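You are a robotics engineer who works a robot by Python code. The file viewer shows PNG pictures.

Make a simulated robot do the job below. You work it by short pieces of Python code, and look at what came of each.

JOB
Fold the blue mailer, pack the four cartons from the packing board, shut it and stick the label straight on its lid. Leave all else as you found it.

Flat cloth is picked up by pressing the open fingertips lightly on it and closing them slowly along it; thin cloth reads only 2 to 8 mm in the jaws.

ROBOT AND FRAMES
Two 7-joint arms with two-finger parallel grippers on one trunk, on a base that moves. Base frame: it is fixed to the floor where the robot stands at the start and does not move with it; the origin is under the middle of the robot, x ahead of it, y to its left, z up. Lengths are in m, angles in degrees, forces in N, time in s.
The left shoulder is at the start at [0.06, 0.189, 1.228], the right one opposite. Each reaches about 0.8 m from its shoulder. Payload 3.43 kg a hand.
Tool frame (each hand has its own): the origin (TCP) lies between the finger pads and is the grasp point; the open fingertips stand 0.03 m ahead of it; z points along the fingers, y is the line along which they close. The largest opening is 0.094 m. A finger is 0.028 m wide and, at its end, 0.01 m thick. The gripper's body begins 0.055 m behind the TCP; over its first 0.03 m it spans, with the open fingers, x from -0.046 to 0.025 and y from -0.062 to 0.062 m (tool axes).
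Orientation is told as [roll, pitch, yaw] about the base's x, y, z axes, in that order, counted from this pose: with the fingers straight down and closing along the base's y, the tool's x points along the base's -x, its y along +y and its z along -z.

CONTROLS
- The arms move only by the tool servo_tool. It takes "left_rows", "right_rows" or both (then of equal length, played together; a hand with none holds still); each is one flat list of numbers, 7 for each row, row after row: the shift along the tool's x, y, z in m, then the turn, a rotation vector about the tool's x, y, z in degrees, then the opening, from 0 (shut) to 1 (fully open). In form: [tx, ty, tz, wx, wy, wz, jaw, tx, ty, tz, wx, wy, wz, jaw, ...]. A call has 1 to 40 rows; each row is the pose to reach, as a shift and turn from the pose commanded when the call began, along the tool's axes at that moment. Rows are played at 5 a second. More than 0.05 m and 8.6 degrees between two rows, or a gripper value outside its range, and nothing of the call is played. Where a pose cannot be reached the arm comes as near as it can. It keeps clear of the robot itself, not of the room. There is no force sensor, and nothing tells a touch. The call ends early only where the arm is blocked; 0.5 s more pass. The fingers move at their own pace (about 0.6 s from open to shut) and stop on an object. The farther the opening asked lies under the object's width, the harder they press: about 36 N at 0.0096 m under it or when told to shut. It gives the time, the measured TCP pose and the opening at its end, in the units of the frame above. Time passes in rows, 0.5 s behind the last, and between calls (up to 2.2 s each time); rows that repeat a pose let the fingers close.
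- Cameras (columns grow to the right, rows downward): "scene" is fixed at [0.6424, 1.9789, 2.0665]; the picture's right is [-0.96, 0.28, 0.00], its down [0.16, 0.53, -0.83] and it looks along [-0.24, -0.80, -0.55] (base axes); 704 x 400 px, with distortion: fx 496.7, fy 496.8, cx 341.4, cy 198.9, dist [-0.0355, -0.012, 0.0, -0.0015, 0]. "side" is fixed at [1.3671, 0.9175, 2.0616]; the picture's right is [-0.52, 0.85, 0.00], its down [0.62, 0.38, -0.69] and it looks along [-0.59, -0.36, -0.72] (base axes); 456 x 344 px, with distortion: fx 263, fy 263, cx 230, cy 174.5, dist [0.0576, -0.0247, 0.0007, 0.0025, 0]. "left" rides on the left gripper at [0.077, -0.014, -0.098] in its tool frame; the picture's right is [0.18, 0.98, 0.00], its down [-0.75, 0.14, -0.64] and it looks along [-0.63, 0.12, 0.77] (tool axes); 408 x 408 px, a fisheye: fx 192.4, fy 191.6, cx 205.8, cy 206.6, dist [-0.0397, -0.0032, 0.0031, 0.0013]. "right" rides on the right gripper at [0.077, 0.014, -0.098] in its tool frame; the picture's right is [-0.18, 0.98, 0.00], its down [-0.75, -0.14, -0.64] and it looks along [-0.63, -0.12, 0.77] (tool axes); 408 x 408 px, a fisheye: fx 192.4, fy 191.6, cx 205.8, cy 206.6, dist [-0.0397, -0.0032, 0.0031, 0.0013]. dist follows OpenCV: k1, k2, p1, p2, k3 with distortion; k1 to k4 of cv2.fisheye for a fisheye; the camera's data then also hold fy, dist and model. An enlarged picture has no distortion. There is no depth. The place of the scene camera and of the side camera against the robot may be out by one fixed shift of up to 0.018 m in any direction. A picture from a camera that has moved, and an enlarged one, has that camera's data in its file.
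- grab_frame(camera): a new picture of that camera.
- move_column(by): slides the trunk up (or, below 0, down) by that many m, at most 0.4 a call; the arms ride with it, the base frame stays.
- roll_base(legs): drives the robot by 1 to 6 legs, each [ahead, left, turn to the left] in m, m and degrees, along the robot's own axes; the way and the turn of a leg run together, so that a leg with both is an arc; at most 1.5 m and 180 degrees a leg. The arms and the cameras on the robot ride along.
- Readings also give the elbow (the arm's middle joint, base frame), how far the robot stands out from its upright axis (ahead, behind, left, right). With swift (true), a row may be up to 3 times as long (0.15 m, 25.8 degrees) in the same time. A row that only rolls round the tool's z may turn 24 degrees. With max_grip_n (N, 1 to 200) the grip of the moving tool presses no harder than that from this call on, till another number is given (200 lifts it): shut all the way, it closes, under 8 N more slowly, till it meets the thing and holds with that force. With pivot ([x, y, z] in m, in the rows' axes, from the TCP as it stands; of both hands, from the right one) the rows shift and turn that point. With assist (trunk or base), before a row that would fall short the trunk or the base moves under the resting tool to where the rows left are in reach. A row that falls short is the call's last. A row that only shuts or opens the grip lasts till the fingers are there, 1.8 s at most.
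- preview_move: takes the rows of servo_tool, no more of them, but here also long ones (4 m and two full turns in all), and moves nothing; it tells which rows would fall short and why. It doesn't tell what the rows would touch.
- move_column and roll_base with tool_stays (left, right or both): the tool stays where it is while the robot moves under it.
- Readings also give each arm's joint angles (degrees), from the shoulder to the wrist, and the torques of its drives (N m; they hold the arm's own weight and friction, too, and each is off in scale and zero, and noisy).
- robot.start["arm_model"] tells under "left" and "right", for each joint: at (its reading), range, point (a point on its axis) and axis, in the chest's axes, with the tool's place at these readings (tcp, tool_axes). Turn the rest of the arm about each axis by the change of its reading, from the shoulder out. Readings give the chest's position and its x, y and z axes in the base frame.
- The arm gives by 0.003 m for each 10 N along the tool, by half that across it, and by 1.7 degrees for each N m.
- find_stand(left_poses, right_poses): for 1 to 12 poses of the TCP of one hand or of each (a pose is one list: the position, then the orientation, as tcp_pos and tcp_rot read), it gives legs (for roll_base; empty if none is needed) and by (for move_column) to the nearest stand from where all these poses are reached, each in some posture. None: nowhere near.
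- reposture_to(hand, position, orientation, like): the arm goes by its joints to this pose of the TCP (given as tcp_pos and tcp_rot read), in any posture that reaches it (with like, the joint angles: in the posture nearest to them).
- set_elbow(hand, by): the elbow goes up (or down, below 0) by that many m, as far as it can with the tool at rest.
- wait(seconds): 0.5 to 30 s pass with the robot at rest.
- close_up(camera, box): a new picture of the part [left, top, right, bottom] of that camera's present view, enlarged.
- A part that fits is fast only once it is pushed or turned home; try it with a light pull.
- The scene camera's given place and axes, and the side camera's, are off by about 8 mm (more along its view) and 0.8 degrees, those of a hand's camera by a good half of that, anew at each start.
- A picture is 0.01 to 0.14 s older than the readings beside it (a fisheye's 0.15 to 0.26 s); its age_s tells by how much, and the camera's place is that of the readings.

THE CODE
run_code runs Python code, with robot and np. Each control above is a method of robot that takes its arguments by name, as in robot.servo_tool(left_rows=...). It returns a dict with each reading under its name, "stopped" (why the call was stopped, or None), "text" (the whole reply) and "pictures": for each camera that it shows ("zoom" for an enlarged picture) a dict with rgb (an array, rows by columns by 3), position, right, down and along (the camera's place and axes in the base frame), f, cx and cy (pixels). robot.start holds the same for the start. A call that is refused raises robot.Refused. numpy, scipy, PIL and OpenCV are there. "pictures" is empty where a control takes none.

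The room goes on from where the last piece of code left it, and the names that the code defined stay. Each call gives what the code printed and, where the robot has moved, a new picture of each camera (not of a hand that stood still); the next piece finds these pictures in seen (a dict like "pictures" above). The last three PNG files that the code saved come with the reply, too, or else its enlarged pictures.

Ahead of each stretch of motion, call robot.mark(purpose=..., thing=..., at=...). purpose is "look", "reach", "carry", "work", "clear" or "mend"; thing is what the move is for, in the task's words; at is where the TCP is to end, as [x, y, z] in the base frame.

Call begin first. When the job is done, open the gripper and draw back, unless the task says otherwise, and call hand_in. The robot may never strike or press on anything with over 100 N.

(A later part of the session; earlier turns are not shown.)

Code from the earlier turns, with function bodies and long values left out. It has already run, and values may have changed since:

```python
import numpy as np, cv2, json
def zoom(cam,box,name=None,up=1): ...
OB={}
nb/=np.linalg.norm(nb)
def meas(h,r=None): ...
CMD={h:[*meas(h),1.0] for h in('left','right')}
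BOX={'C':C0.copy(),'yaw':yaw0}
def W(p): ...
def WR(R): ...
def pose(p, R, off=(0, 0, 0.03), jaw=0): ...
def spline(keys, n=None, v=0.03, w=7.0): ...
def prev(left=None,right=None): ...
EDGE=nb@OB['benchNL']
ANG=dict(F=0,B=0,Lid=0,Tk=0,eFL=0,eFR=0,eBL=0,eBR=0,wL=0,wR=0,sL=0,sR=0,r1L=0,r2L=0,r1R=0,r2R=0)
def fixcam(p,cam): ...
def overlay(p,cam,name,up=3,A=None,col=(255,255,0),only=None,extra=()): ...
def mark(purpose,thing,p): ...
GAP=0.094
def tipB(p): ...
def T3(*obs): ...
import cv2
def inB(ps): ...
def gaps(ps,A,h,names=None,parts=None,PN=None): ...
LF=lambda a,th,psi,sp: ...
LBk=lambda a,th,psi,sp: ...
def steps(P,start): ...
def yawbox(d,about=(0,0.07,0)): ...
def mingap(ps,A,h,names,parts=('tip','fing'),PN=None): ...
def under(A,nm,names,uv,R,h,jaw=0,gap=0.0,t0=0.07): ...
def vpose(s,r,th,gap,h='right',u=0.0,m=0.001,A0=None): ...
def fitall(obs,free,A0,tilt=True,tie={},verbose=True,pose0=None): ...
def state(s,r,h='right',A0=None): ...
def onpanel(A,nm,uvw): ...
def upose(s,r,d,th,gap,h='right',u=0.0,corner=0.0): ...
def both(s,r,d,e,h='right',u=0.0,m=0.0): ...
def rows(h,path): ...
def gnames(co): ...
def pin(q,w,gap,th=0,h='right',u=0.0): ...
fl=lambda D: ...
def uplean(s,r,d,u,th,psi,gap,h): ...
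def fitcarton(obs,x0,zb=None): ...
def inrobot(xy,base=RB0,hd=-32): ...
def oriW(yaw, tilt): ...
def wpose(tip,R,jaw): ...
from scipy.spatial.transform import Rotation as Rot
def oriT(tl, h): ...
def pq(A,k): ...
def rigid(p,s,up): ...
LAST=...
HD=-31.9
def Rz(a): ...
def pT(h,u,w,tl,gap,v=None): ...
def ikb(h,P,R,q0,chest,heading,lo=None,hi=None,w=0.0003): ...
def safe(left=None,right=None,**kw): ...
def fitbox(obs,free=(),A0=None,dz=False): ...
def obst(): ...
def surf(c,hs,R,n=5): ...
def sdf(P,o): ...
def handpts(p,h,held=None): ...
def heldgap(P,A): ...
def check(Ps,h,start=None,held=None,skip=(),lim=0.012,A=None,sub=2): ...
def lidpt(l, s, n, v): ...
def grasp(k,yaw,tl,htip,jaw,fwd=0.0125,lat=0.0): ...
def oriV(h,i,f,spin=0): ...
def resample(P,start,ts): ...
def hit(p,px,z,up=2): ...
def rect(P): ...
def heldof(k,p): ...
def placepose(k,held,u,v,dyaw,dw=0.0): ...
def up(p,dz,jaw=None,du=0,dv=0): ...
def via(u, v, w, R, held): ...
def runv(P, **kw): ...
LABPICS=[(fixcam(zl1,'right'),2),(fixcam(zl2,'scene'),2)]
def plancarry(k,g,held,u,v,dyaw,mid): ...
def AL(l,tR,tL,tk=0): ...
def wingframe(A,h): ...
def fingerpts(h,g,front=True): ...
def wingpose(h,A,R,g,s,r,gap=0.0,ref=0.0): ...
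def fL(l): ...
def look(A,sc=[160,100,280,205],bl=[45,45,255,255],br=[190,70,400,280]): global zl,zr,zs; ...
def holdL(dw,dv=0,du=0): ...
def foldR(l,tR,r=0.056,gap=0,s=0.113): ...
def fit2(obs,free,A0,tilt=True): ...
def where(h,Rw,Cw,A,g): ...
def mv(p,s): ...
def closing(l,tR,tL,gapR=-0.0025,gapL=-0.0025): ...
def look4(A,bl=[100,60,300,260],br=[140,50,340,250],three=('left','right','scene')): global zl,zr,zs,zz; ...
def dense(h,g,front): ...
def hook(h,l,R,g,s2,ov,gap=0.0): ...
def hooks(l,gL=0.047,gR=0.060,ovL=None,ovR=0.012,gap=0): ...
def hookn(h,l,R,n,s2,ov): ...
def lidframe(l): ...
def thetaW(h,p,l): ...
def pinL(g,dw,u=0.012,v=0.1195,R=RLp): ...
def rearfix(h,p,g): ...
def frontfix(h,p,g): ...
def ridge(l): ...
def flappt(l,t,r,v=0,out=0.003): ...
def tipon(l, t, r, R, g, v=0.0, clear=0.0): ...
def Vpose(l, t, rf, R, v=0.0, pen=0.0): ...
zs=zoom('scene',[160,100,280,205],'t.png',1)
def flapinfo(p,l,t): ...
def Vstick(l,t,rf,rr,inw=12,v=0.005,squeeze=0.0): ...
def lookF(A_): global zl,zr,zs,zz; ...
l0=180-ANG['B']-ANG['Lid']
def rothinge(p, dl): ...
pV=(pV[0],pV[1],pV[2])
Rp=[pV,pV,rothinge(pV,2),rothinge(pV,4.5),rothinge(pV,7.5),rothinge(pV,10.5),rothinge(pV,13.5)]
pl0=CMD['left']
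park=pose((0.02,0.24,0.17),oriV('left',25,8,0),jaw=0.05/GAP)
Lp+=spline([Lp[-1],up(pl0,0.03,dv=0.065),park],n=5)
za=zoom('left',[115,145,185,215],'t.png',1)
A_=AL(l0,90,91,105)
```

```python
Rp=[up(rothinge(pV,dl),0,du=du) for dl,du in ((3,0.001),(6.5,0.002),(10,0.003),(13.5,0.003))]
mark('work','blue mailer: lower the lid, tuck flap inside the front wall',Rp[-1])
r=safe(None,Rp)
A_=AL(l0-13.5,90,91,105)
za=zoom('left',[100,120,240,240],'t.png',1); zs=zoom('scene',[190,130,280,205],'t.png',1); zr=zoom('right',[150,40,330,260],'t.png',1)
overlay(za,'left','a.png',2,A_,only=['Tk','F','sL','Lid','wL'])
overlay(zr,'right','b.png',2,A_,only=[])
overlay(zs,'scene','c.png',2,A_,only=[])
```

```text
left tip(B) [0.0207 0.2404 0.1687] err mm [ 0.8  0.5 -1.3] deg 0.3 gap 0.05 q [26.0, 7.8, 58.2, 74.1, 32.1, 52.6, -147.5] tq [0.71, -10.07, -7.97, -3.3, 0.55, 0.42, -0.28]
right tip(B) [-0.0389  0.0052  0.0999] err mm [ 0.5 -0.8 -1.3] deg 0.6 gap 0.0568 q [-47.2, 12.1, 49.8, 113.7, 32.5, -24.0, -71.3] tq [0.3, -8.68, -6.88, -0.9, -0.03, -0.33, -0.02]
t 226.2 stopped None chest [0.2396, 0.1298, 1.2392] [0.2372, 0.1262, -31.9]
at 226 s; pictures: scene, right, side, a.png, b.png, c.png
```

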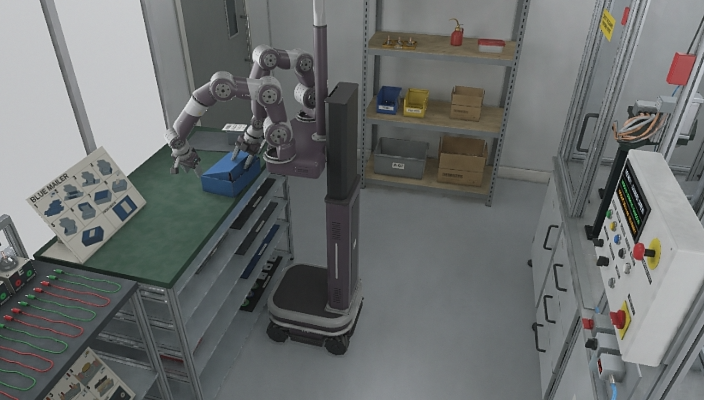

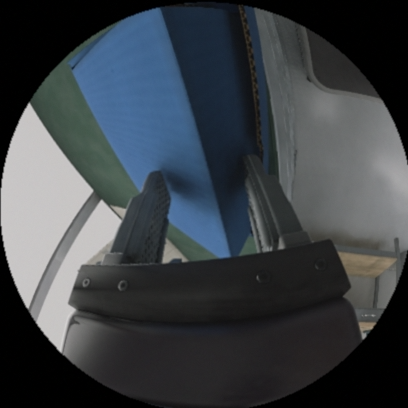

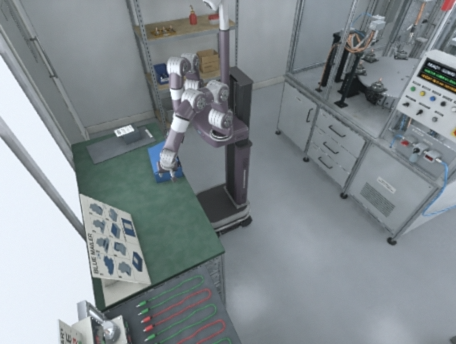

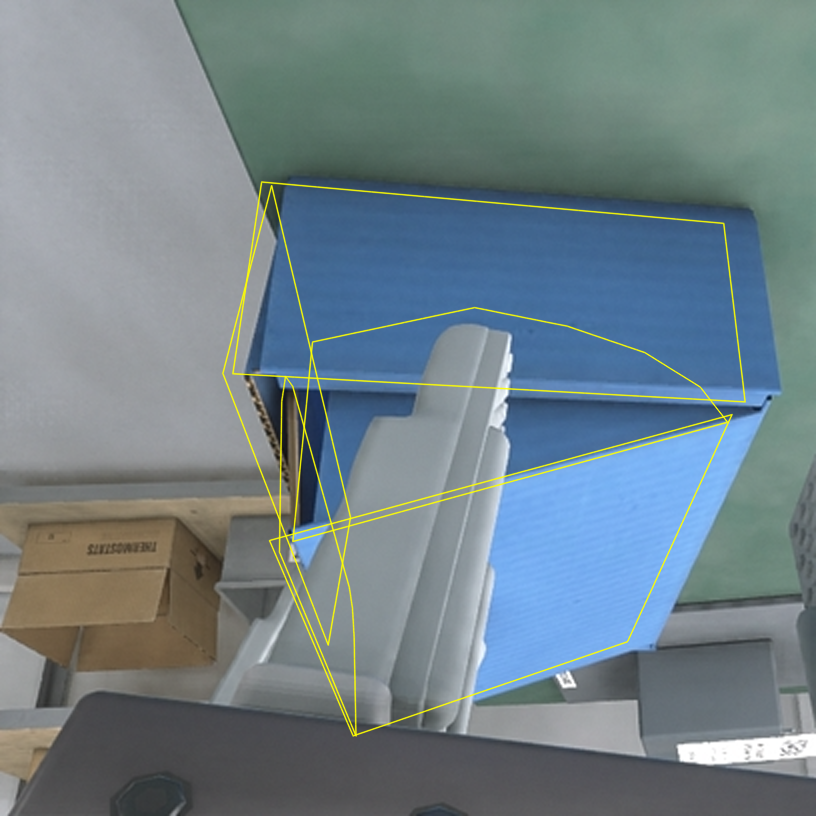

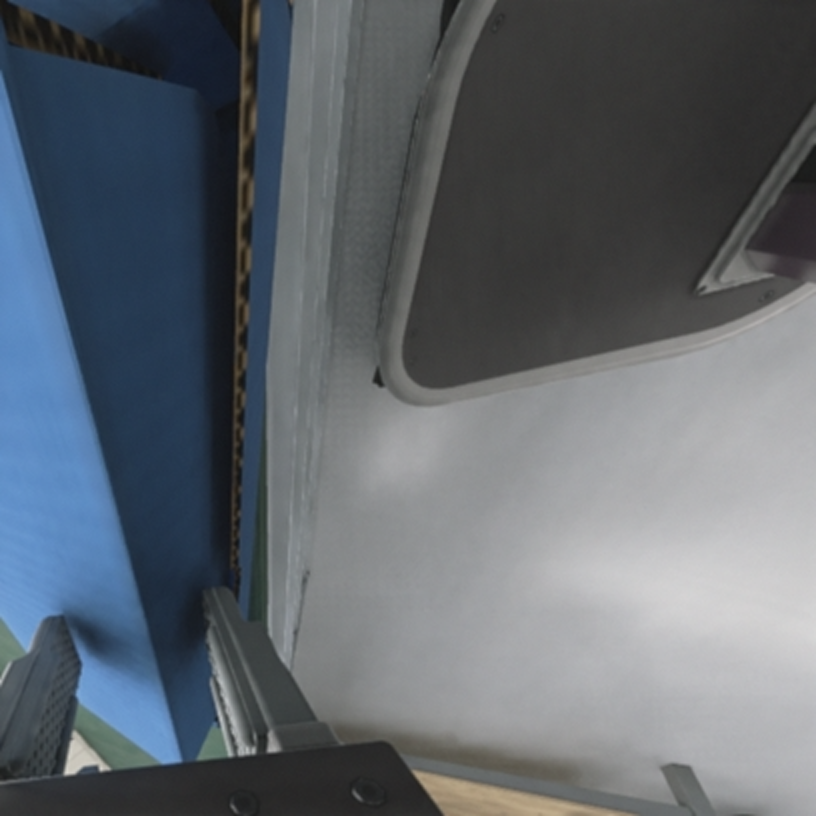

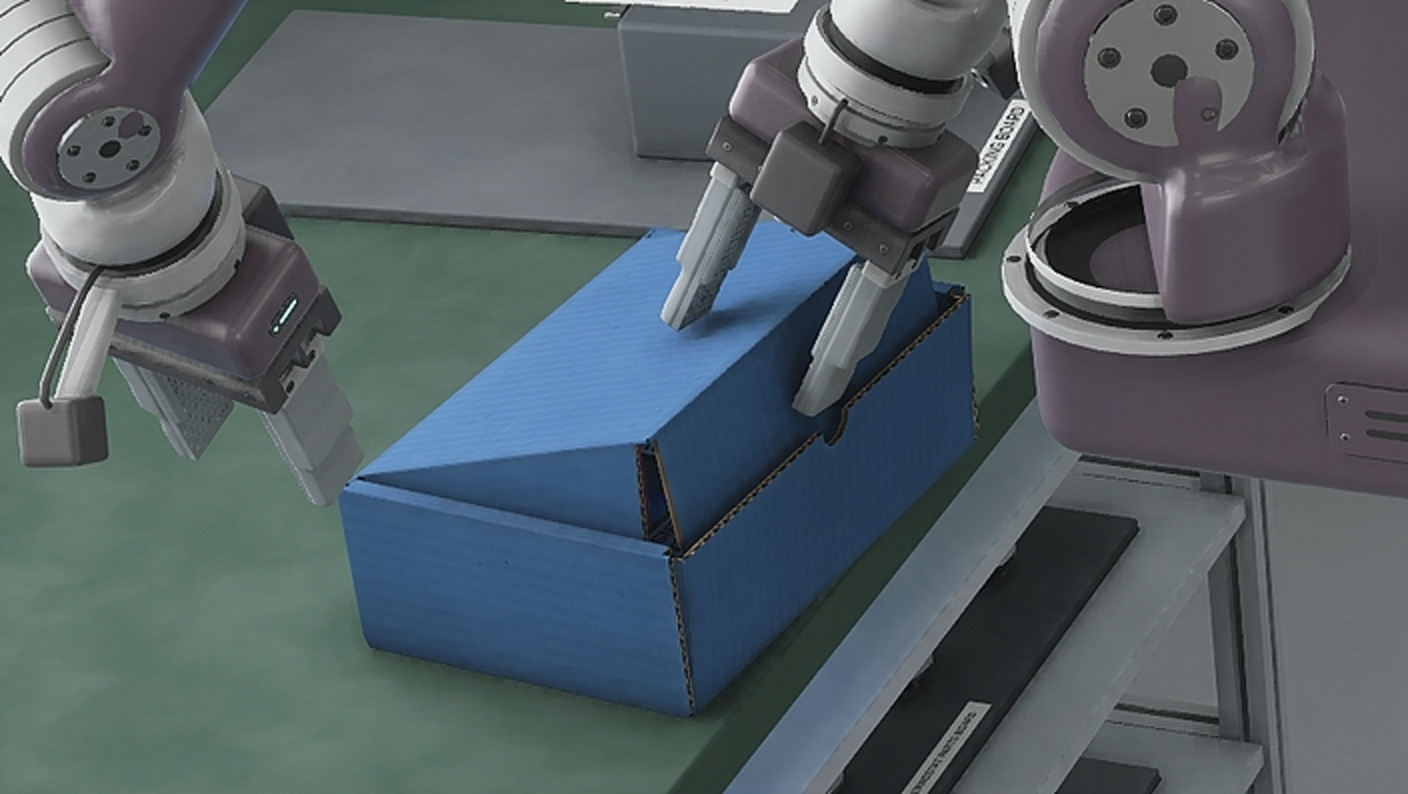

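```python
obs=[(zs,'scene',2,[((-0.08,0.124,-0.003),(692,716)),((0.08,0.124,0.078),(340,490)),((0.08,0.124,-0.003),(367,646)),((-0.08,-0.124,-0.003),(976,438)),(('Lid',2),(648,444)),(('F',2),(678,557)),(('F',1),(966,292))]),
(za,'left',2,[((0.08,0.124,-0.003),(752,208)),((0.08,0.124,0.0765),(780,391)),((-0.08,0.124,-0.003),(287,176)),((-0.08,0.124,0.0765),(257,370)),(('Lid',2),(292,530))])]
Rw,Cw,An,x=fit2(obs,['Lid','F'],AL(20,90,91,105))
BOX['C']=np.r_[Cw[:2],0.8638]; BOX['yaw']+=x[2]; ANG.update(An); l0=180-ANG['B']-ANG['Lid']
print(BOX, BOX['C']@nb-EDGE-0.005)
pm=(*meas('right'),0.0568/GAP); print(flapinfo(pm,l0,105))
Pb,Rb=inB(CMD['right']); c0=Pb+Rb@np.array([0.0135,-0.057/2,0.03]); o_,e,ni=lidframe(l0); print(np.round(c0,4),(c0-o_)@e,(c0-o_)@ni)
s0=(c0-o_)@e; v0=c0[1]
def pressR(l,f_,g,dw=0,s=None,v=None,inw=12):
    o_,e,ni=lidframe(l); c=o_+e*(s or s0)-ni*0.003+np.array([0,v0 if v is None else v,dw])
    return pose(c,oriV('right',inw,f_,0),off=(0.0135,-g/2,0.03),jaw=g/GAP)
PR=[pressR(l0-1.5,21,0.070),pressR(l0-4,18,0.082),pressR(12,16,0.094),pressR(7,15,0.094),pressR(2.5,14,0.094),pressR(-1,14,0.094,-0.003)]
for p,l in zip(PR,(l0-1.5,l0-4,12,7,2.5,-1)): print(tipB(p),{k:round(float(v),4) for k,v in gaps(p,AL(l,90,91,95),'right').items() if v<0.015})
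print(prev(None,PR))
```

```text
du,dv,dyaw,roll,pitch [ 0.0126  0.0022  1.8887 -0.1683 -0.4716] {'Lid': np.float64(71.7), 'F': np.float64(85.9)} l 18.3 res [0.8 1.  0.2 0.1 0.7 0.7 0.6 0.2 1.3 0.3 0.4 0.6]
{'C': array([ 0.5728, -0.0575,  0.8638]), 'yaw': np.float64(-36.874816859263454)} 0.07947106856364067
{'rf': 0.0387, 'gapf': 0.0039, 'pad': True, 'rr': 0.0445, 'gapr': -0.0031}
[-0.0255 -0.009   0.1107] 0.10930738445355168 -0.0008344411314831874
[-0.0594  0.0042  0.1001] {'F/tip': 0.0107, 'Lid/tip': -0.0, 'Tk/tip': 0.0137}
[-0.0669  0.0042  0.0954] {'Lid/tip': -0.0}
[-0.0741  0.0042  0.0909] {'Lid/tip': -0.0}
[-0.0759  0.0042  0.0824] {'Lid/tip': -0.0}
[-0.0769  0.0042  0.0746] {'Lid/tip': -0.0}
[-0.0771  0.0042  0.0649] {'Lid/tip': -0.0012}
every row is in reach
at 226 s; pictures: scene, side
```

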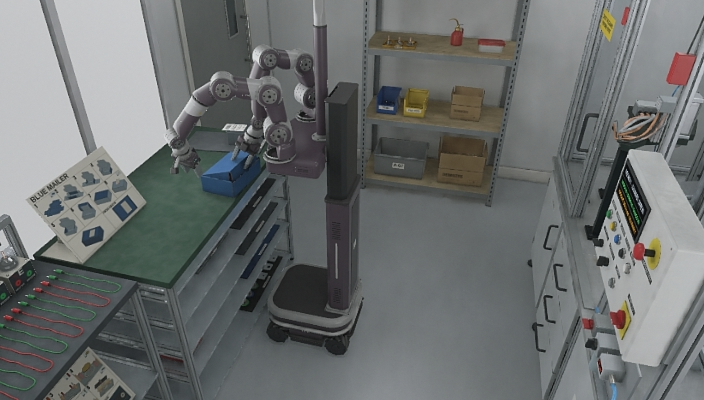

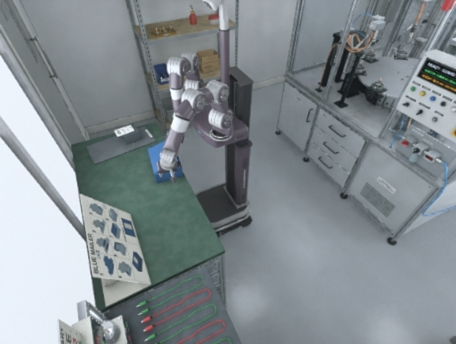

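```python
PR=[pressR(l0-1,21,0.070,-0.002),pressR(l0-3.5,18,0.082,-0.002),pressR(11,16,0.094,-0.002),pressR(6.5,15,0.094,-0.002),pressR(2.5,14,0.094,-0.002),pressR(-1,14,0.094,-0.005)]
mark('work','blue mailer: press the lid shut',PR[-1])
r=safe(None,PR)
A_=AL(0,90,91,91)
za=zoom('left',[100,120,240,240],'t.png',1); zs=zoom('scene',[190,130,280,205],'t.png',1); zr=zoom('right',[70,10,340,280],'t.png',1)
overlay(za,'left','a.png',2,A_,only=['F','sL','Lid'])
overlay(zr,'right','b.png',2,A_,only=[])
overlay(zs,'scene','c.png',2,A_,only=[])
```

```text
left tip(B) [0.0157 0.237  0.1691] err mm [ 0.5 -0.3 -0.9] deg 0.2 gap 0.05 q [26.0, 7.3, 58.0, 74.4, 31.9, 53.0, -147.1] tq [0.45, -9.55, -7.72, -3.3, 0.6, 0.32, -0.31]
right tip(B) [-0.0763  0.0025  0.065 ] err mm [ 0.4 -1.6  2. ] deg 1.0 gap 0.0942 q [-43.6, 11.7, 56.8, 106.0, 13.3, -13.6, -56.4] tq [-0.92, -6.1, -5.34, -0.24, -0.35, 0.4, 0.08]
t 227.6 stopped None chest [0.2378, 0.1282, 1.2354] [0.2371, 0.1262, -31.9]
at 228 s; pictures: scene, right, side, a.png, b.png, c.png
```

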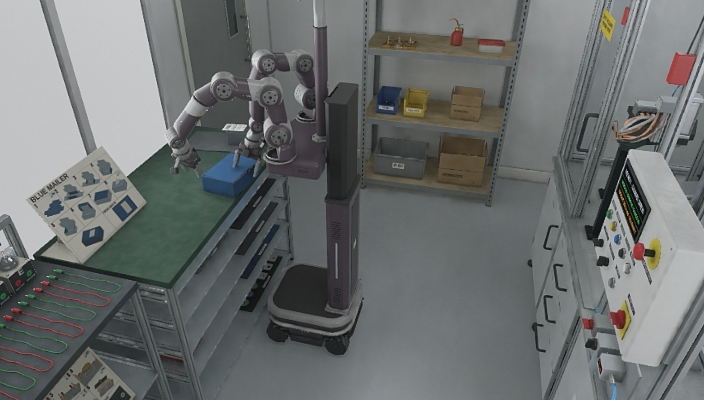

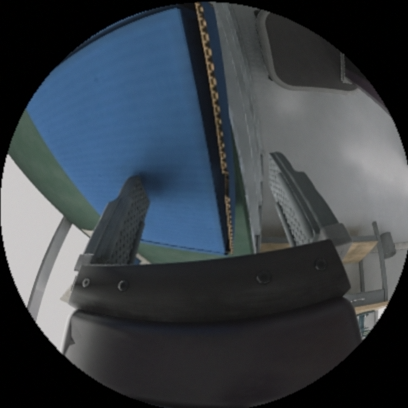

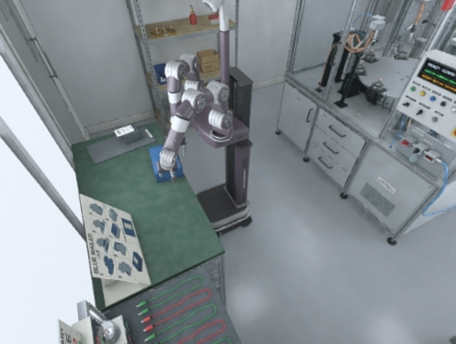

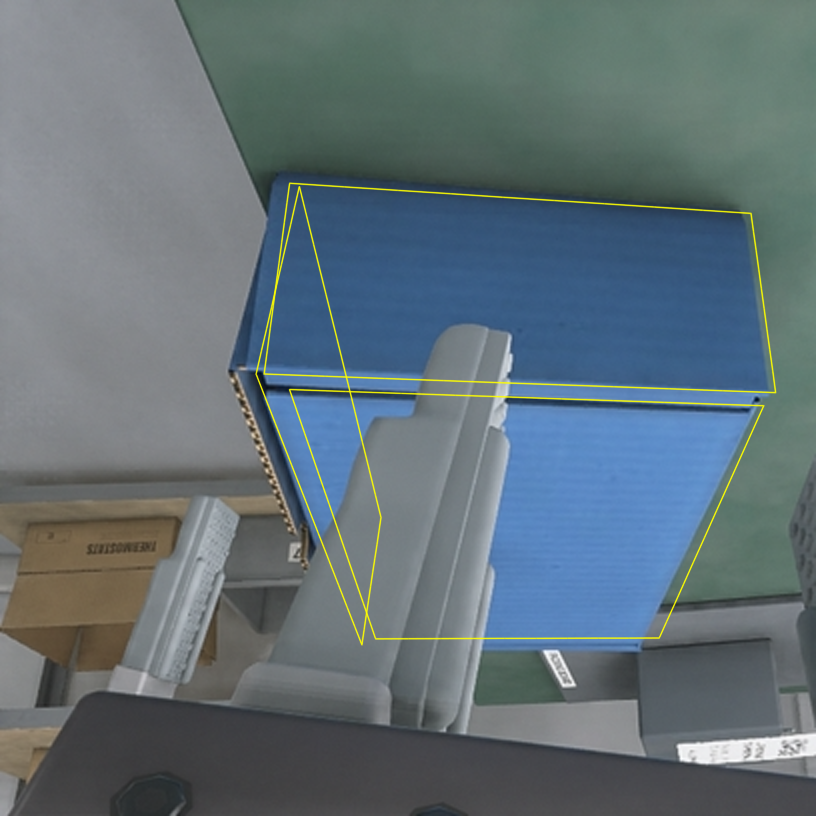

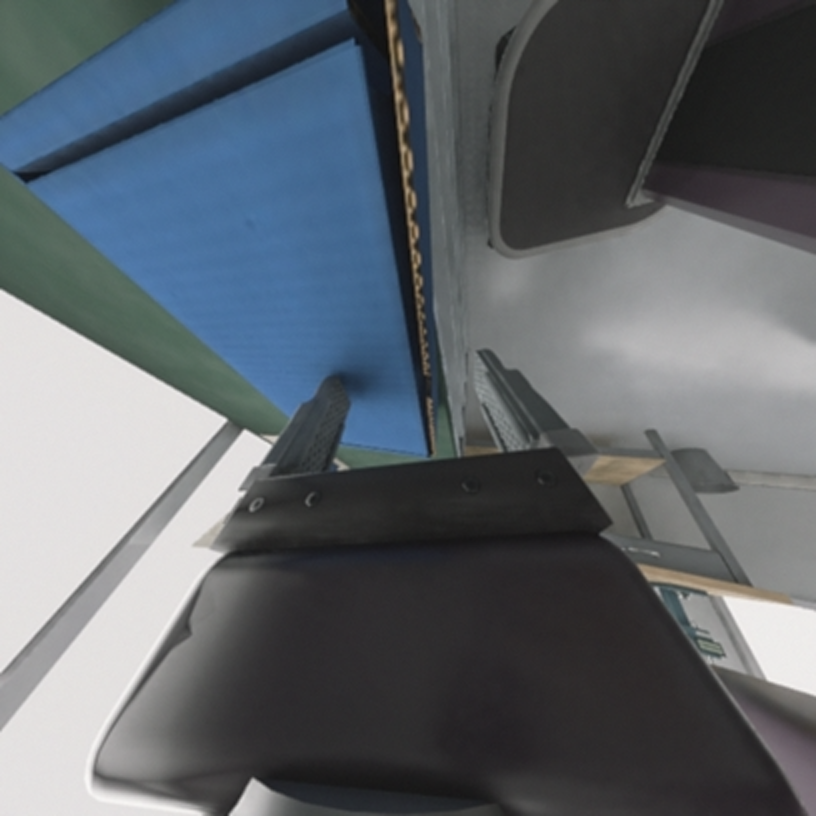

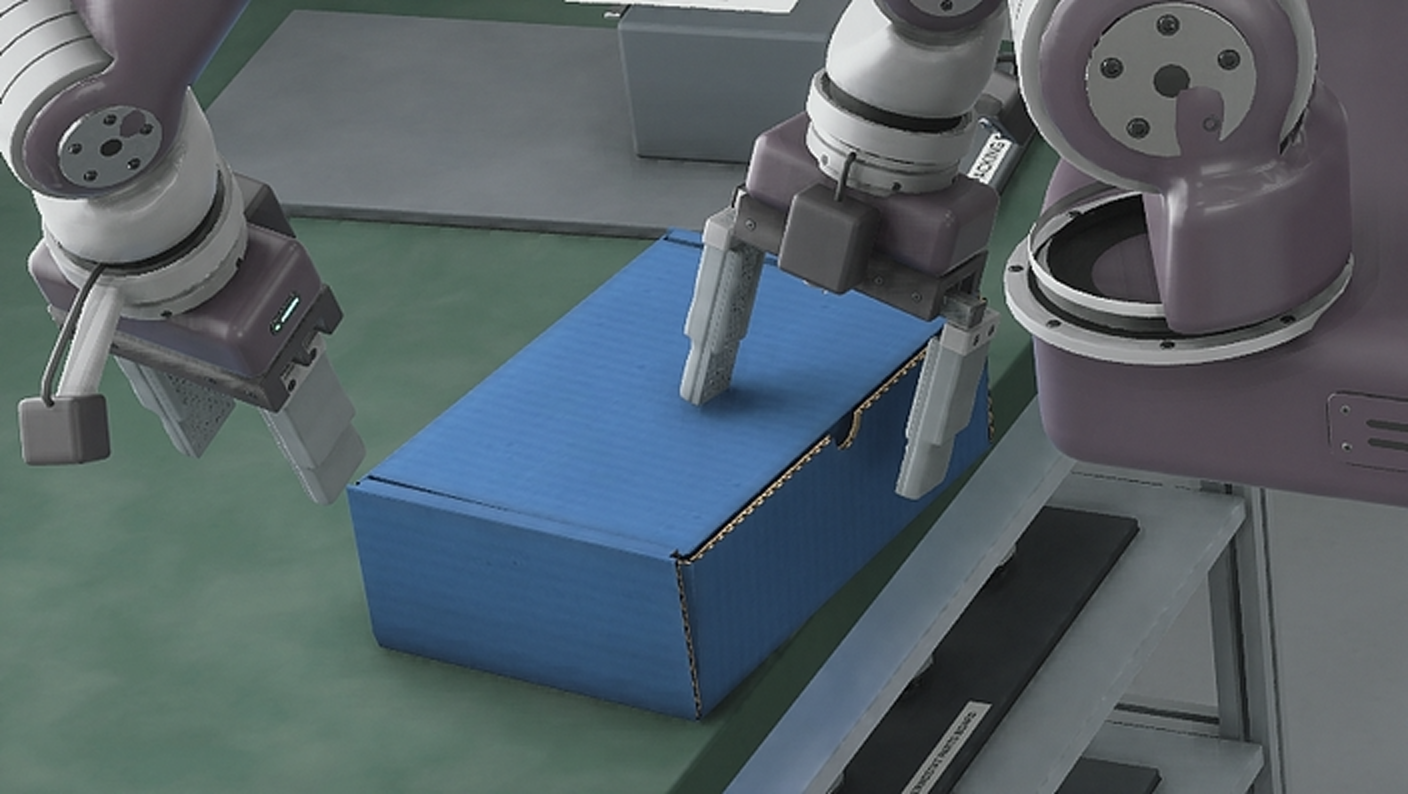

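```python
a=zoom('scene',[95,175,150,235],'a.png',2)
b=zoom('scene',[212,116,256,146],'b.png',2)
c=zoom('side',[108,118,146,148],'c.png',2)
```

```text
at 228 s; pictures: a.png, b.png, c.png
```

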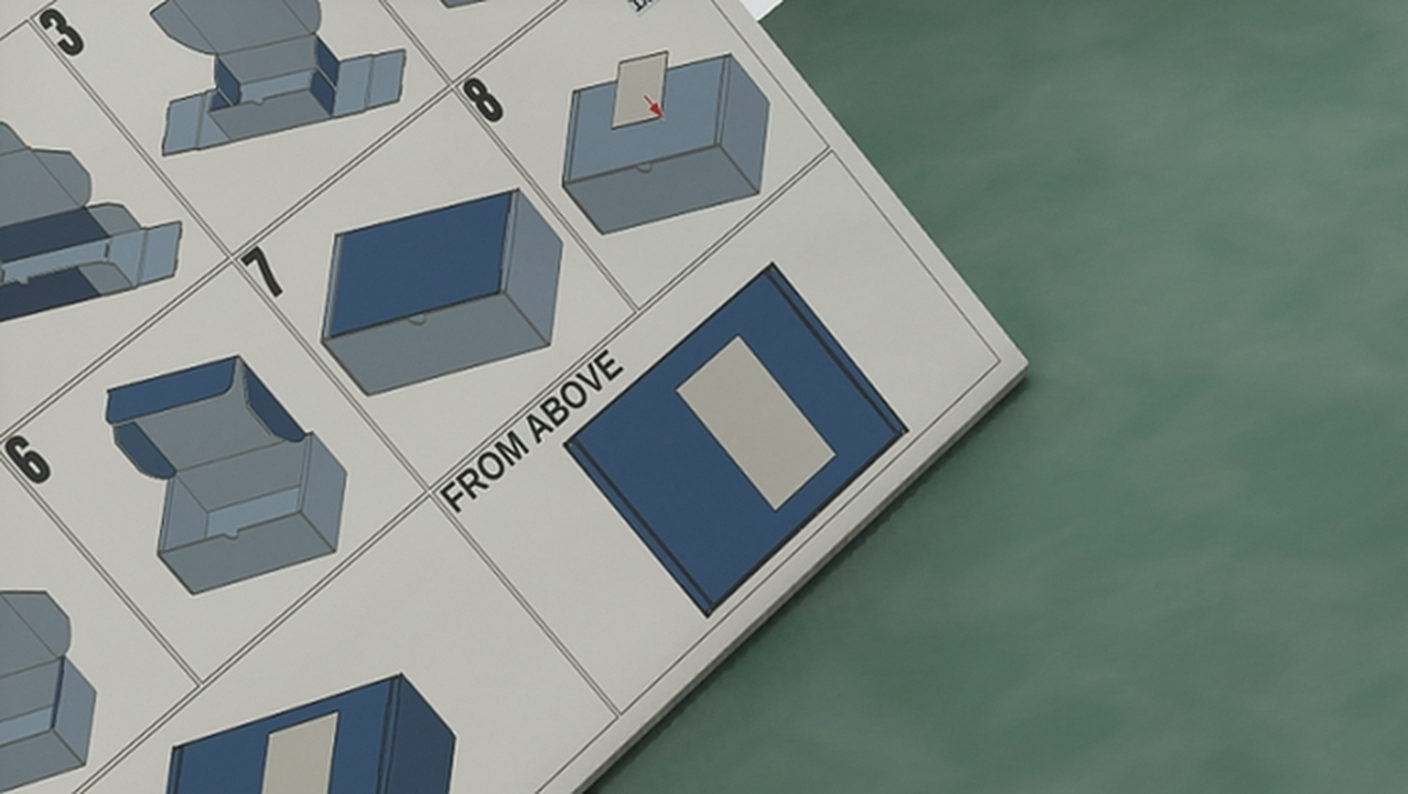

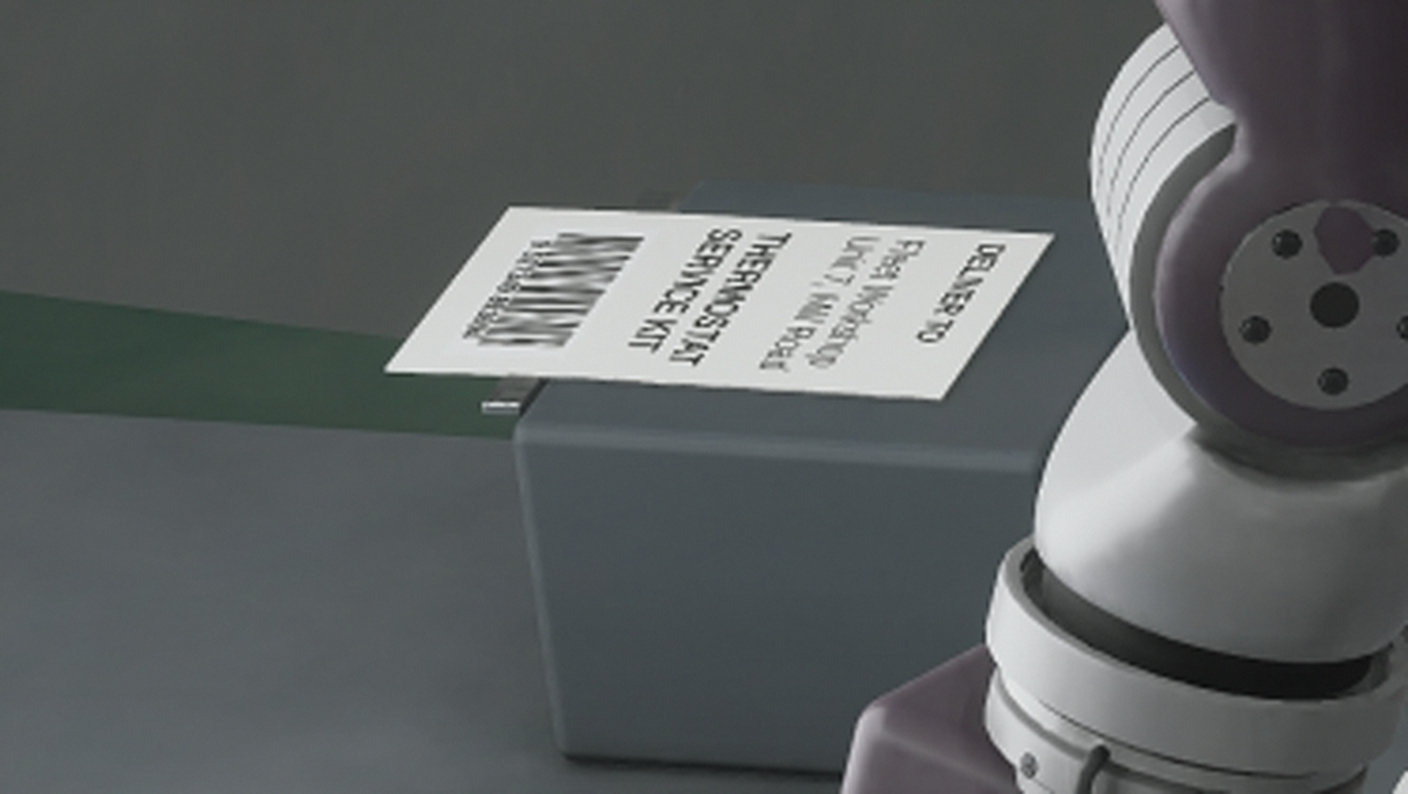

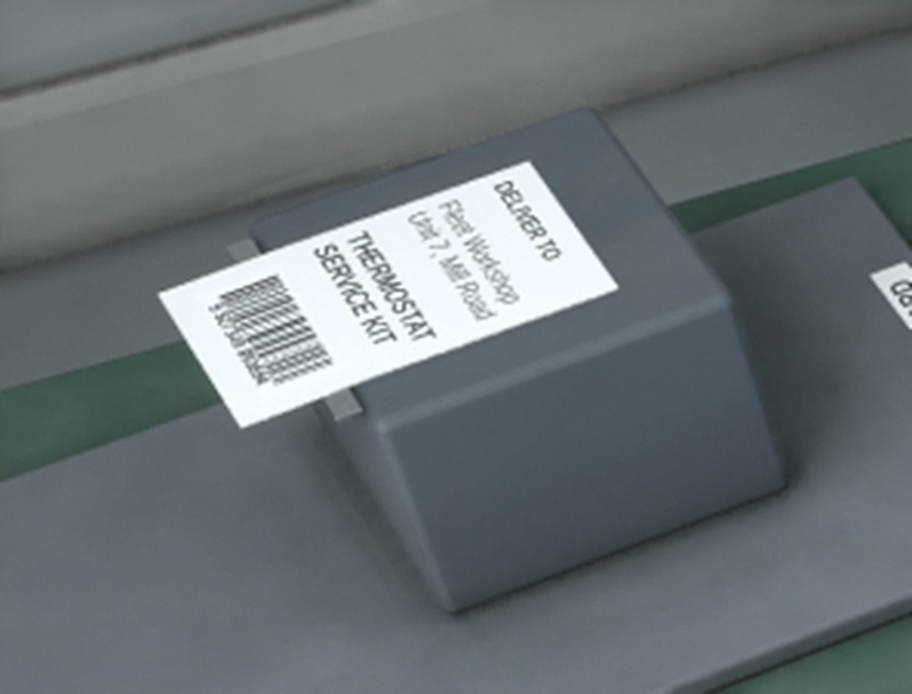

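```python
Hm=cv2.getPerspectiveTransform(np.float32([(565,443),(773,263),(907,431),(709,616)]),np.float32([(0.08,0.124),(0.08,-0.124),(-0.08,-0.124),(-0.08,0.124)]))
print(np.round(cv2.perspectiveTransform(np.float32([[(677,388),(739,335),(836,455),(776,511)]]),Hm)[0],4))
print([ (type(p), len(p) if not isinstance(p,dict) else list(p.keys())) for p in LABPICS])
LB_s,LB_d=b,c
```

```text
[[ 0.0573  0.0173]
 [ 0.0566 -0.057 ]
 [-0.0569 -0.0572]
 [-0.0572  0.0183]]
[(<class 'tuple'>, 2), (<class 'tuple'>, 2), (<class 'tuple'>, 2), (<class 'tuple'>, 2)]
at 228 s; pictures: none, as the robot has not moved
```

```python
print([(type(p[0]),type(p[1])) for p in LABPICS])
def LP(i):
    a_,b_=LABPICS[i]
    return fixcam(a_,b_) if isinstance(b_,str) else fixcam(b_,a_)
s_=fixcam(LB_s,'scene'); d_=fixcam(LB_d,'side')
OB={'FL':[(s_,(384,371),2),(d_,(241,428),2),(LP(0),(531,608),2),(LP(2),(180,421),2)],
    'FR':[(s_,(510,207),2),(d_,(158,293),2),(LP(0),(536,753),2)],
    'NR':[(s_,(1055,235),2),(d_,(529,161),2),(LP(3),(279,773),2)],
    'NL':[(s_,(943,399),2),(d_,(619,288),2),(LP(3),(418,724),2)],
    'barL_out':[(s_,(482,402),2),(d_,(336,420),2)],'barL_in':[(s_,(519,403),2),(d_,(363,412),2)]}
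LC={}
for k,o in OB.items():
    r1=T3(*o); r2=T3(*o[:2]); LC[k]=r1; print(k,r1,'| fixed only',r2)
```

```text
[(<class 'dict'>, <class 'int'>), (<class 'dict'>, <class 'int'>), (<class 'dict'>, <class 'int'>), (<class 'dict'>, <class 'int'>)]
Traceback (most recent call last):
  File "code226", line 7, in <module>
    OB={'FL':[(s_,(384,371),2),(d_,(241,428),2),(LP(0),(531,608),2),(LP(2),(180,421),2)],
                                                 ~~^^^
  File "code226", line 5, in LP
    return fixcam(a_,b_) if isinstance(b_,str) else fixcam(b_,a_)
                                                    ~~~~~~^^^^^^^
  File "code13", line 31, in fixcam
    if cam in CORR: return corr(p,CORR[cam])
       ^^^^^^^^^^^
TypeError: unhashable type: 'dict'
at 228 s; pictures: none, as the robot has not moved
```

```python
import collections
print([(p[1],np.round(p[0]['position'],3)) for p in LABPICS])
def LP(i): return LABPICS[i][0]
for mode in ('asis','fix'):
    G=(lambda i:LP(i)) if mode=='asis' else (lambda i:fixcam(LP(i),'right'))
    OB={'FL':[(s_,(384,371),2),(d_,(241,428),2),(G(0),(531,608),2),(G(2),(180,421),2)],
    'FR':[(s_,(510,207),2),(d_,(158,293),2),(G(0),(536,753),2)],
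    'NR':[(s_,(1055,235),2),(d_,(529,161),2),(G(3),(279,773),2)],
    'NL':[(s_,(943,399),2),(d_,(619,288),2),(G(3),(418,724),2)],
    'barL_out':[(s_,(482,402),2),(d_,(336,420),2)],'barL_in':[(s_,(519,403),2),(d_,(363,412),2)]}
    for k,o in OB.items():
        print(mode,k,T3(*o),'| fixed only',T3(*o[:2]))
```

```text
[(2, array([ 0.629, -0.384,  1.023])), (2, array([0.644, 1.981, 2.064])), (2, array([ 0.585, -0.367,  0.981])), (2, array([ 0.381, -0.307,  1.059]))]
asis FL (array([ 0.5776, -0.4496,  0.9435]), [np.float64(0.00022260680320795412), np.float64(0.0019747580255363786), np.float64(0.00258356202171374), np.float64(0.0017653907628007999)]) | fixed only (array([ 0.5776, -0.4459,  0.945 ]), [np.float64(0.00016442630906291712), np.float64(0.0001644263090632175)])
asis FR (array([ 0.5462, -0.519 ,  0.9433]), [np.float64(0.0005104748637982813), np.float64(0.0018235856611133494), np.float64(0.0018268942918676194)]) | fixed only (array([ 0.5463, -0.5151,  0.9454]), [np.float64(0.00014342837481116146), np.float64(0.00014342837481076253)])
asis NR (array([ 0.442 , -0.4711,  0.9453]), [np.float64(0.0005462281610489787), np.float64(0.0012826711059022236), np.float64(0.0015096165809719143)]) | fixed only (array([ 0.4428, -0.4687,  0.9459]), [np.float64(0.0002738427481497691), np.float64(0.0002738427481497144)])
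asis NL (array([ 0.4732, -0.4017,  0.945 ]), [np.float64(0.00027714524683425563), np.float64(0.0009928307233994405), np.float64(0.0009157692192447976)]) | fixed only (array([ 0.4737, -0.3996,  0.9458]), [np.float64(0.00024149965314443835), np.float64(0.00024149965314409347)])
asis barL_out (array([ 0.5605, -0.4253,  0.9452]), [np.float64(0.00040605020362635404), np.float64(0.00040605020362645346)]) | fixed only (array([ 0.5605, -0.4253,  0.9452]), [np.float64(0.00040605020362635404), np.float64(0.00040605020362645346)])
asis barL_in (array([ 0.5538, -0.4213,  0.9456]), [np.float64(0.0007036489583811769), np.float64(0.000703648958381356)]) | fixed only (array([ 0.5538, -0.4213,  0.9456]), [np.float64(0.0007036489583811769), np.float64(0.000703648958381356)])
fix FL (array([ 0.5794, -0.4545,  0.9397]), [np.float64(0.002523254524501982), np.float64(0.005858921655447001), np.float64(0.004667760627793006), np.float64(0.003497972660764154)]) | fixed only (array([ 0.5776, -0.4459,  0.945 ]), [np.float64(0.00016442630906291712), np.float64(0.0001644263090632175)])
fix FR (array([ 0.5461, -0.5257,  0.9395]), [np.float64(0.0012580516040349107), np.float64(0.005006703035177542), np.float64(0.005022408870583068)]) | fixed only (array([ 0.5463, -0.5151,  0.9454]), [np.float64(0.00014342837481116146), np.float64(0.00014342837481076253)])
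fix NR (array([ 0.4435, -0.4669,  0.9464]), [np.float64(0.000795410247337654), np.float64(0.0006078804832893712), np.float64(0.000986099550405252)]) | fixed only (array([ 0.4428, -0.4687,  0.9459]), [np.float64(0.0002738427481497691), np.float64(0.0002738427481497144)])
fix NL (array([ 0.4736, -0.3999,  0.9455]), [np.float64(0.0003676527861766746), np.float64(0.00017522130427994457), np.float64(0.0002579879939482356)]) | fixed only (array([ 0.4737, -0.3996,  0.9458]), [np.float64(0.00024149965314443835), np.float64(0.00024149965314409347)])
fix barL_out (array([ 0.5605, -0.4253,  0.9452]), [np.float64(0.00040605020362635404), np.float64(0.00040605020362645346)]) | fixed only (array([ 0.5605, -0.4253,  0.9452]), [np.float64(0.00040605020362635404), np.float64(0.00040605020362645346)])
fix barL_in (array([ 0.5538, -0.4213,  0.9456]), [np.float64(0.0007036489583811769), np.float64(0.000703648958381356)]) | fixed only (array([ 0.5538, -0.4213,  0.9456]), [np.float64(0.0007036489583811769), np.float64(0.000703648958381356)])
at 228 s; pictures: none, as the robot has not moved
```

```python
pp=CMD['right']
def mvw(p,d,dz=0,jaw=None): return (p[0]+np.array([nb[0]*d,nb[1]*d,dz]),p[1],p[2] if jaw is None else jaw)
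DR=[mvw(pp,d,-0.0005) for d in (0.008,0.022,0.038,0.050,0.054)]
LF=[mvw(pp,0.053,0.006),mvw(pp,0.053,0.016)]
print(prev(None,DR+LF))
mark('carry','blue mailer: slide it back from the bench edge',DR[-1])
r=safe(None,DR+LF)
za=zoom('left',[120,120,260,240],'t.png',1); zs=zoom('scene',[180,130,270,205],'t.png',1); zr=zoom('right',[70,10,340,280],'t.png',1)
overlay(za,'left','a.png',2,A_,only=[])
overlay(zr,'right','b.png',2,A_,only=[])
overlay(zs,'scene','c.png',2,A_,only=[])
```

```text
every row is in reach
left tip(B) [0.0159 0.2373 0.1689] err mm [ 0.8 -0.  -1.1] deg 0.3 gap 0.05 q [26.1, 7.2, 58.0, 74.4, 31.9, 53.1, -147.2] tq [0.23, -9.46, -7.99, -3.57, 0.53, 0.38, -0.26]
right tip(B) [-0.0231  0.0063  0.0787] err mm [ 1.1 -3.  -0.2] deg 0.4 gap 0.0942 q [-36.1, 13.3, 53.6, 99.5, 2.3, -4.9, -52.9] tq [0.17, -9.92, -7.87, -2.16, -0.08, -0.33, 0.03]
t 230.0 stopped None chest [0.2401, 0.128, 1.2349] [0.2371, 0.1262, -31.9]
at 230 s; pictures: scene, right, side, a.png, b.png, c.png
```

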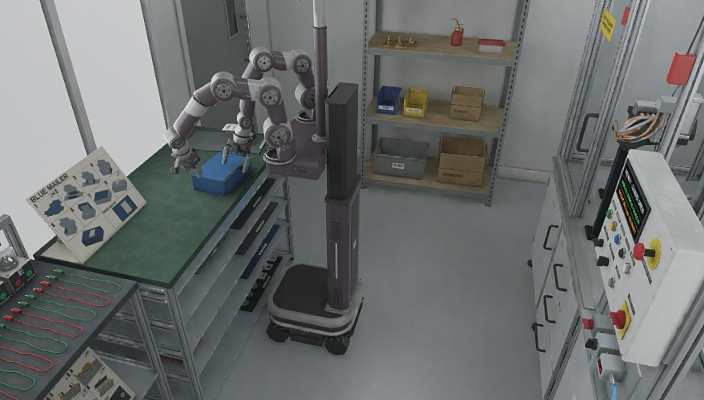

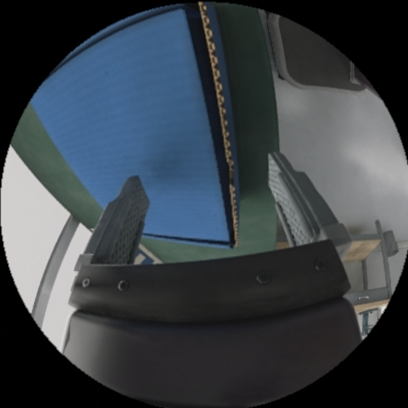

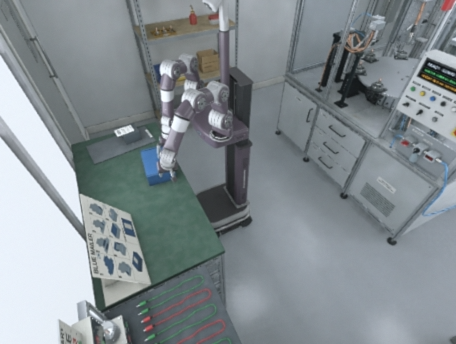

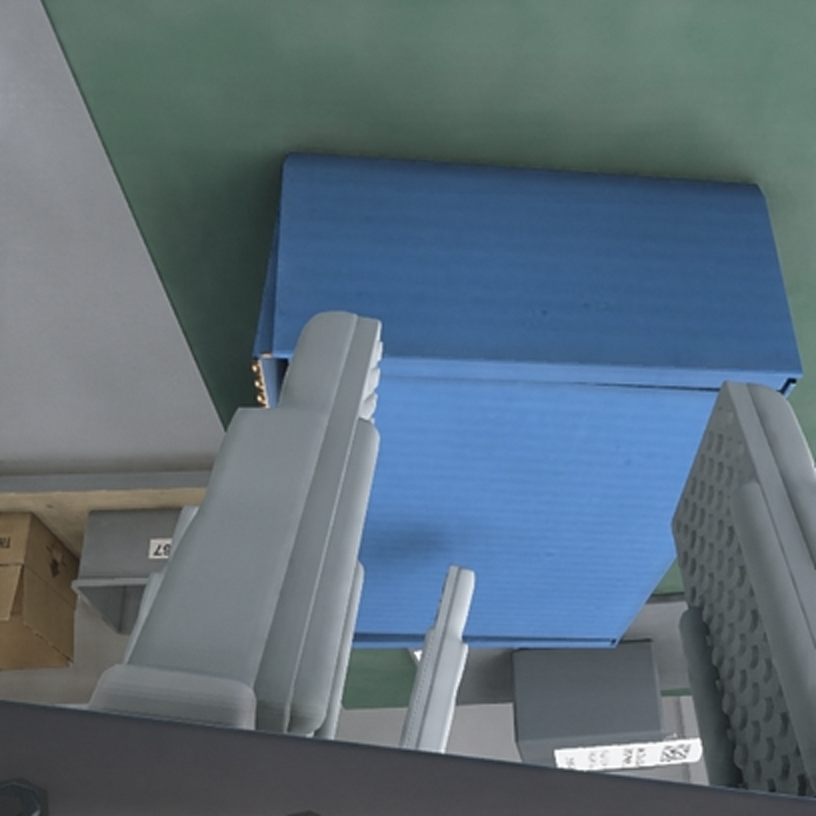

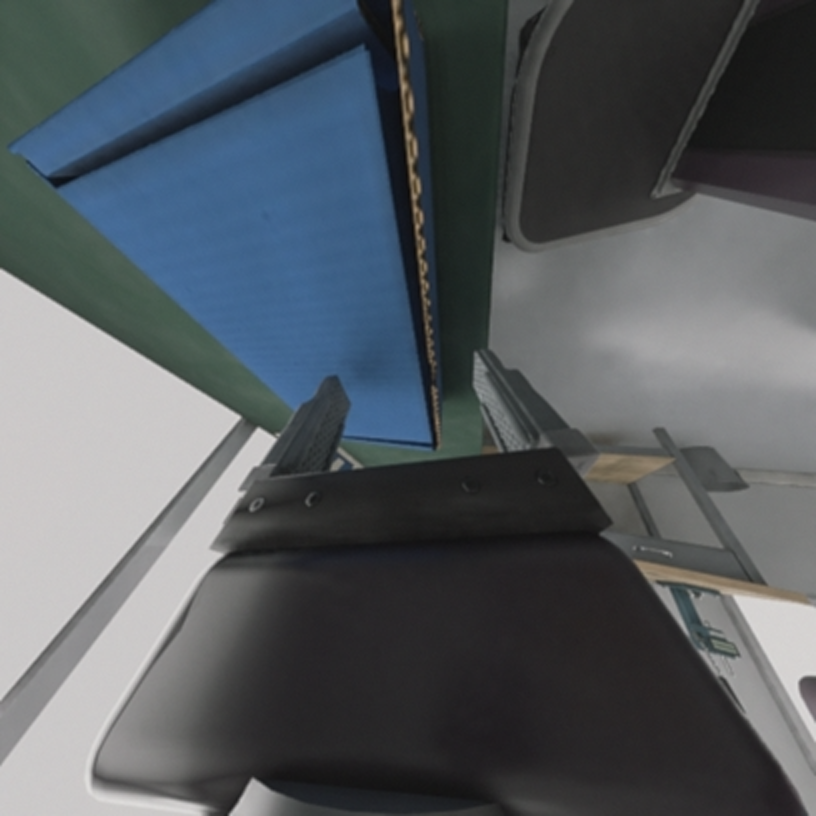

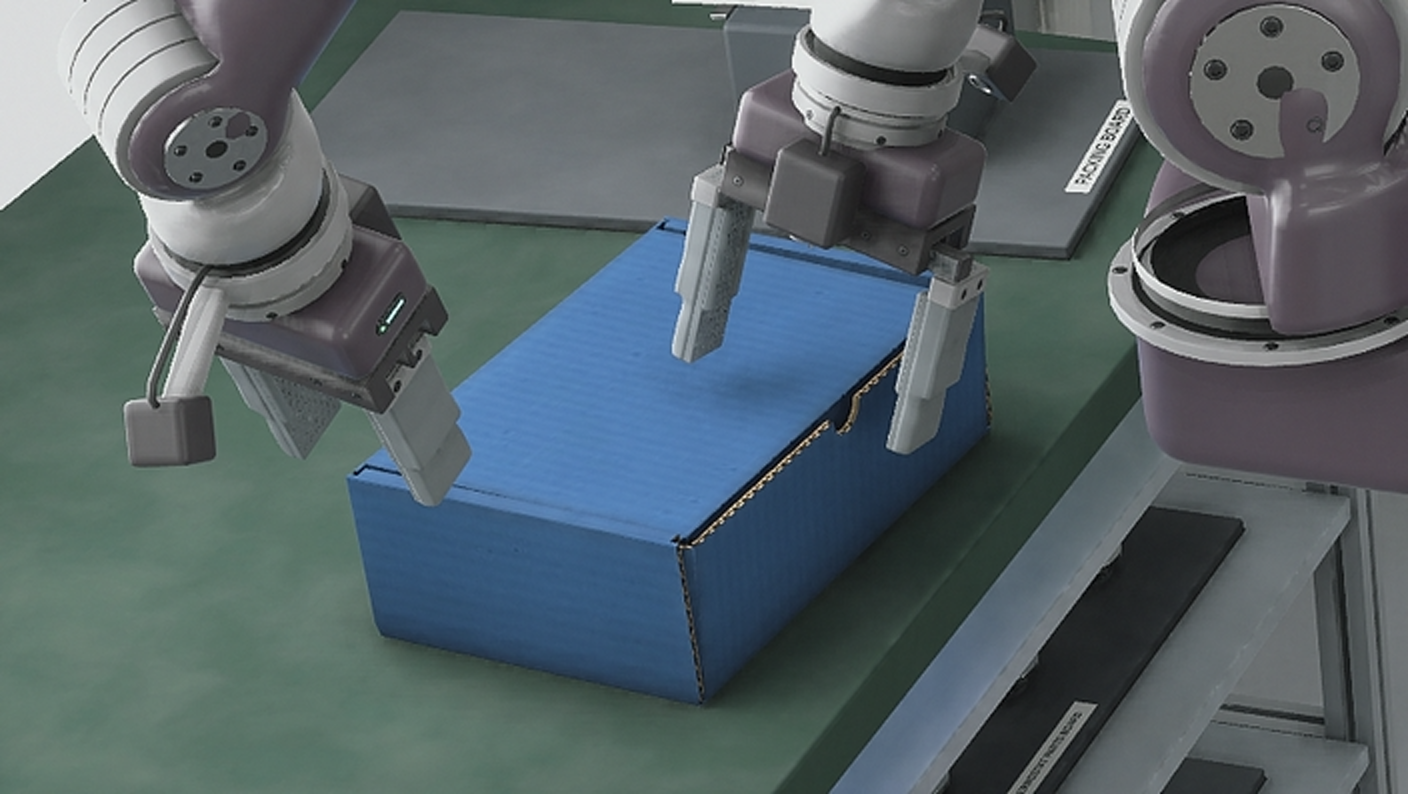

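```python
BOX['C']=BOX['C']+np.r_[nb[:2]*0.05,0]
obs=[(zs,'scene',2,[((-0.08,0.124,-0.003),(702,705)),((0.08,0.124,0.078),(346,477)),((0.08,0.124,-0.003),(381,635)),((-0.08,-0.124,-0.003),(992,428)),((0.08,-0.124,0.078),(667,218)),(('F',2),(683,545))]),
(za,'left',2,[((0.08,0.124,-0.003),(760,184)),((0.08,0.124,0.0765),(803,377)),((-0.08,0.124,-0.003),(286,154)),((-0.08,0.124,0.0765),(271,356))]),
(zr,'right',2,[((0.08,-0.124,0.0765),(7,148)),(('Lid',1),(365,46)),(('Lid',2),(433,443))])]
Rw,Cw,An,x=fit2(obs,['Lid','F'],AL(0,90,91,91))
BOX['C']=np.r_[Cw[:2],0.8638]; BOX['yaw']+=x[2]; ANG.update(An); l0=180-ANG['B']-ANG['Lid']
print(BOX, BOX['C']@nb-EDGE-0.005)
LFL=np.array([0.5776,-0.448]); LFR=np.array([0.5462,-0.517]); LNR=np.array([0.442,-0.470]); LNL=np.array([0.4733,-0.401]); LZ=0.9445
Lax=((LFL+LFR)-(LNL+LNR))/2; Llen=np.linalg.norm(Lax); Lax/=Llen; Lyaw=np.degrees(np.arctan2(Lax[1],Lax[0])); Lend=(LFL+LFR)/2
print(Llen,Lyaw,np.linalg.norm(LFL-LFR),Lend)
qR=LAST['right_joint angles']; CH=np.array(LAST['chest position']); print(CH)
for spin in (90,-90):
  for f_ in (0,8,15):
    Rl_=Rz(Lyaw)@oriV('right',0,f_,spin)
    P=np.r_[Lend-Lax*0.005,LZ-0.004]-Rl_@np.array([0,0,0.03])
    Rb_=WR(oriV('right',0,f_,spin)); P2=W((0.052,-0.02,0.080))-Rb_@np.array([0,0,0.03])
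    print(spin,f_,np.round(Rl_[:,0],2),ikb('right',P,Rl_,qR,CH,HD),ikb('right',P2,Rb_,qR,CH,HD))
```

```text
du,dv,dyaw,roll,pitch [-0.0068 -0.0008 -0.1811 -0.0748 -0.4184] {'Lid': np.float64(90.9), 'F': np.float64(88.4)} l -0.9 res [0.5 1.2 0.3 0.5 1.2 0.6 1.3 2.1 0.5 0.5 1.6 2.9 4.2]
{'C': array([ 0.6096, -0.0801,  0.8638]), 'yaw': np.float64(-37.05594058491279)} 0.1226225498794889
0.11435498458746789 -24.26772442396501 0.07580870662397558 [ 0.5619 -0.4825]
[0.2401 0.128  1.2349]
90 0 [-0.91  0.41  0.  ] (array([ 17.,  78., -12.,  60.,  -0.,  54., -24.]), np.float64(0.8), np.float64(0.4)) (array([-24.,  40.,  33.,  71.,   0.,  37.,  29.]), np.float64(0.0), np.float64(0.0))
90 8 [-0.9   0.41 -0.14] (array([ 18.,  58.,  20.,  52.,   5.,  43., -29.]), np.float64(0.0), np.float64(0.0)) (array([-26.,  32.,  41.,  73.,  -9.,  27.,  39.]), np.float64(0.0), np.float64(0.0))
90 15 [-0.88  0.4  -0.26] (array([ 20.,  52.,  26.,  58.,  13.,  32., -37.]), np.float64(0.0), np.float64(0.0)) (array([ -28.,   46.,   10.,  101.,  141.,  -13., -110.]), np.float64(0.0), np.float64(0.0))
-90 0 [ 0.91 -0.41  0.  ] (array([  11.,   70.,  -12.,   82.,  -25.,   34., -171.]), np.float64(19.7), np.float64(18.0)) (array([ -24.,   40.,   33.,   71.,    0.,   37., -151.]), np.float64(0.0), np.float64(0.0))
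-90 8 [ 0.9  -0.41  0.14] (array([  21.,   71.,  -12.,   78., -163.,  -35.,  -42.]), np.float64(4.2), np.float64(6.4)) (array([ -26.,   36.,   34.,   78.,  -10.,   25., -141.]), np.float64(0.0), np.float64(0.0))
-90 15 [ 0.88 -0.4   0.26] (array([  20.,   69.,  -12.,   84., -163.,  -27.,  -42.]), np.float64(0.6), np.float64(0.9)) (array([ -28.,   34.,   34.,   85.,  -30.,   17., -119.]), np.float64(0.0), np.float64(0.0))
at 230 s; pictures: none, as the robot has not moved
```

```python
FP=5.0
RLab=Rz(Lyaw)@oriV('right',0,FP,90)
def labpose(dz,jaw=1.0,din=0.005,dside=0.0,R=None):
    R=RLab if R is None else R
    P=np.r_[Lend-Lax*din+np.array([-Lax[1],Lax[0]])*dside,LZ+dz]
    return (P-R@np.array([0,0,0.03]),R,jaw)
preL=labpose(0.014)
p0=CMD['right']
m1=pose((-0.01,-0.02,0.125),oriV('right',8,8,12),jaw=1.0)
m2=pose((0.10,-0.20,0.16),oriV('right',2,6,60),jaw=1.0)
m3=labpose(0.045,din=0.012,dside=0.02,R=Rz(Lyaw-5)@oriV('right',0,FP,90))
PL_=spline([p0,m1,m2,m3,preL],v=0.042,w=8)
print(len(PL_),check(PL_,'right',skip=('red','yellow','black','green'),lim=0.02))
print(prev(None,PL_+[labpose(0.004),labpose(-0.006)]))
```

```text
14 {'F/tip': (0.0159, 0), 'label/tip': (0.011, 13)}
every row is in reach
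at 230 s; pictures: scene, side
```

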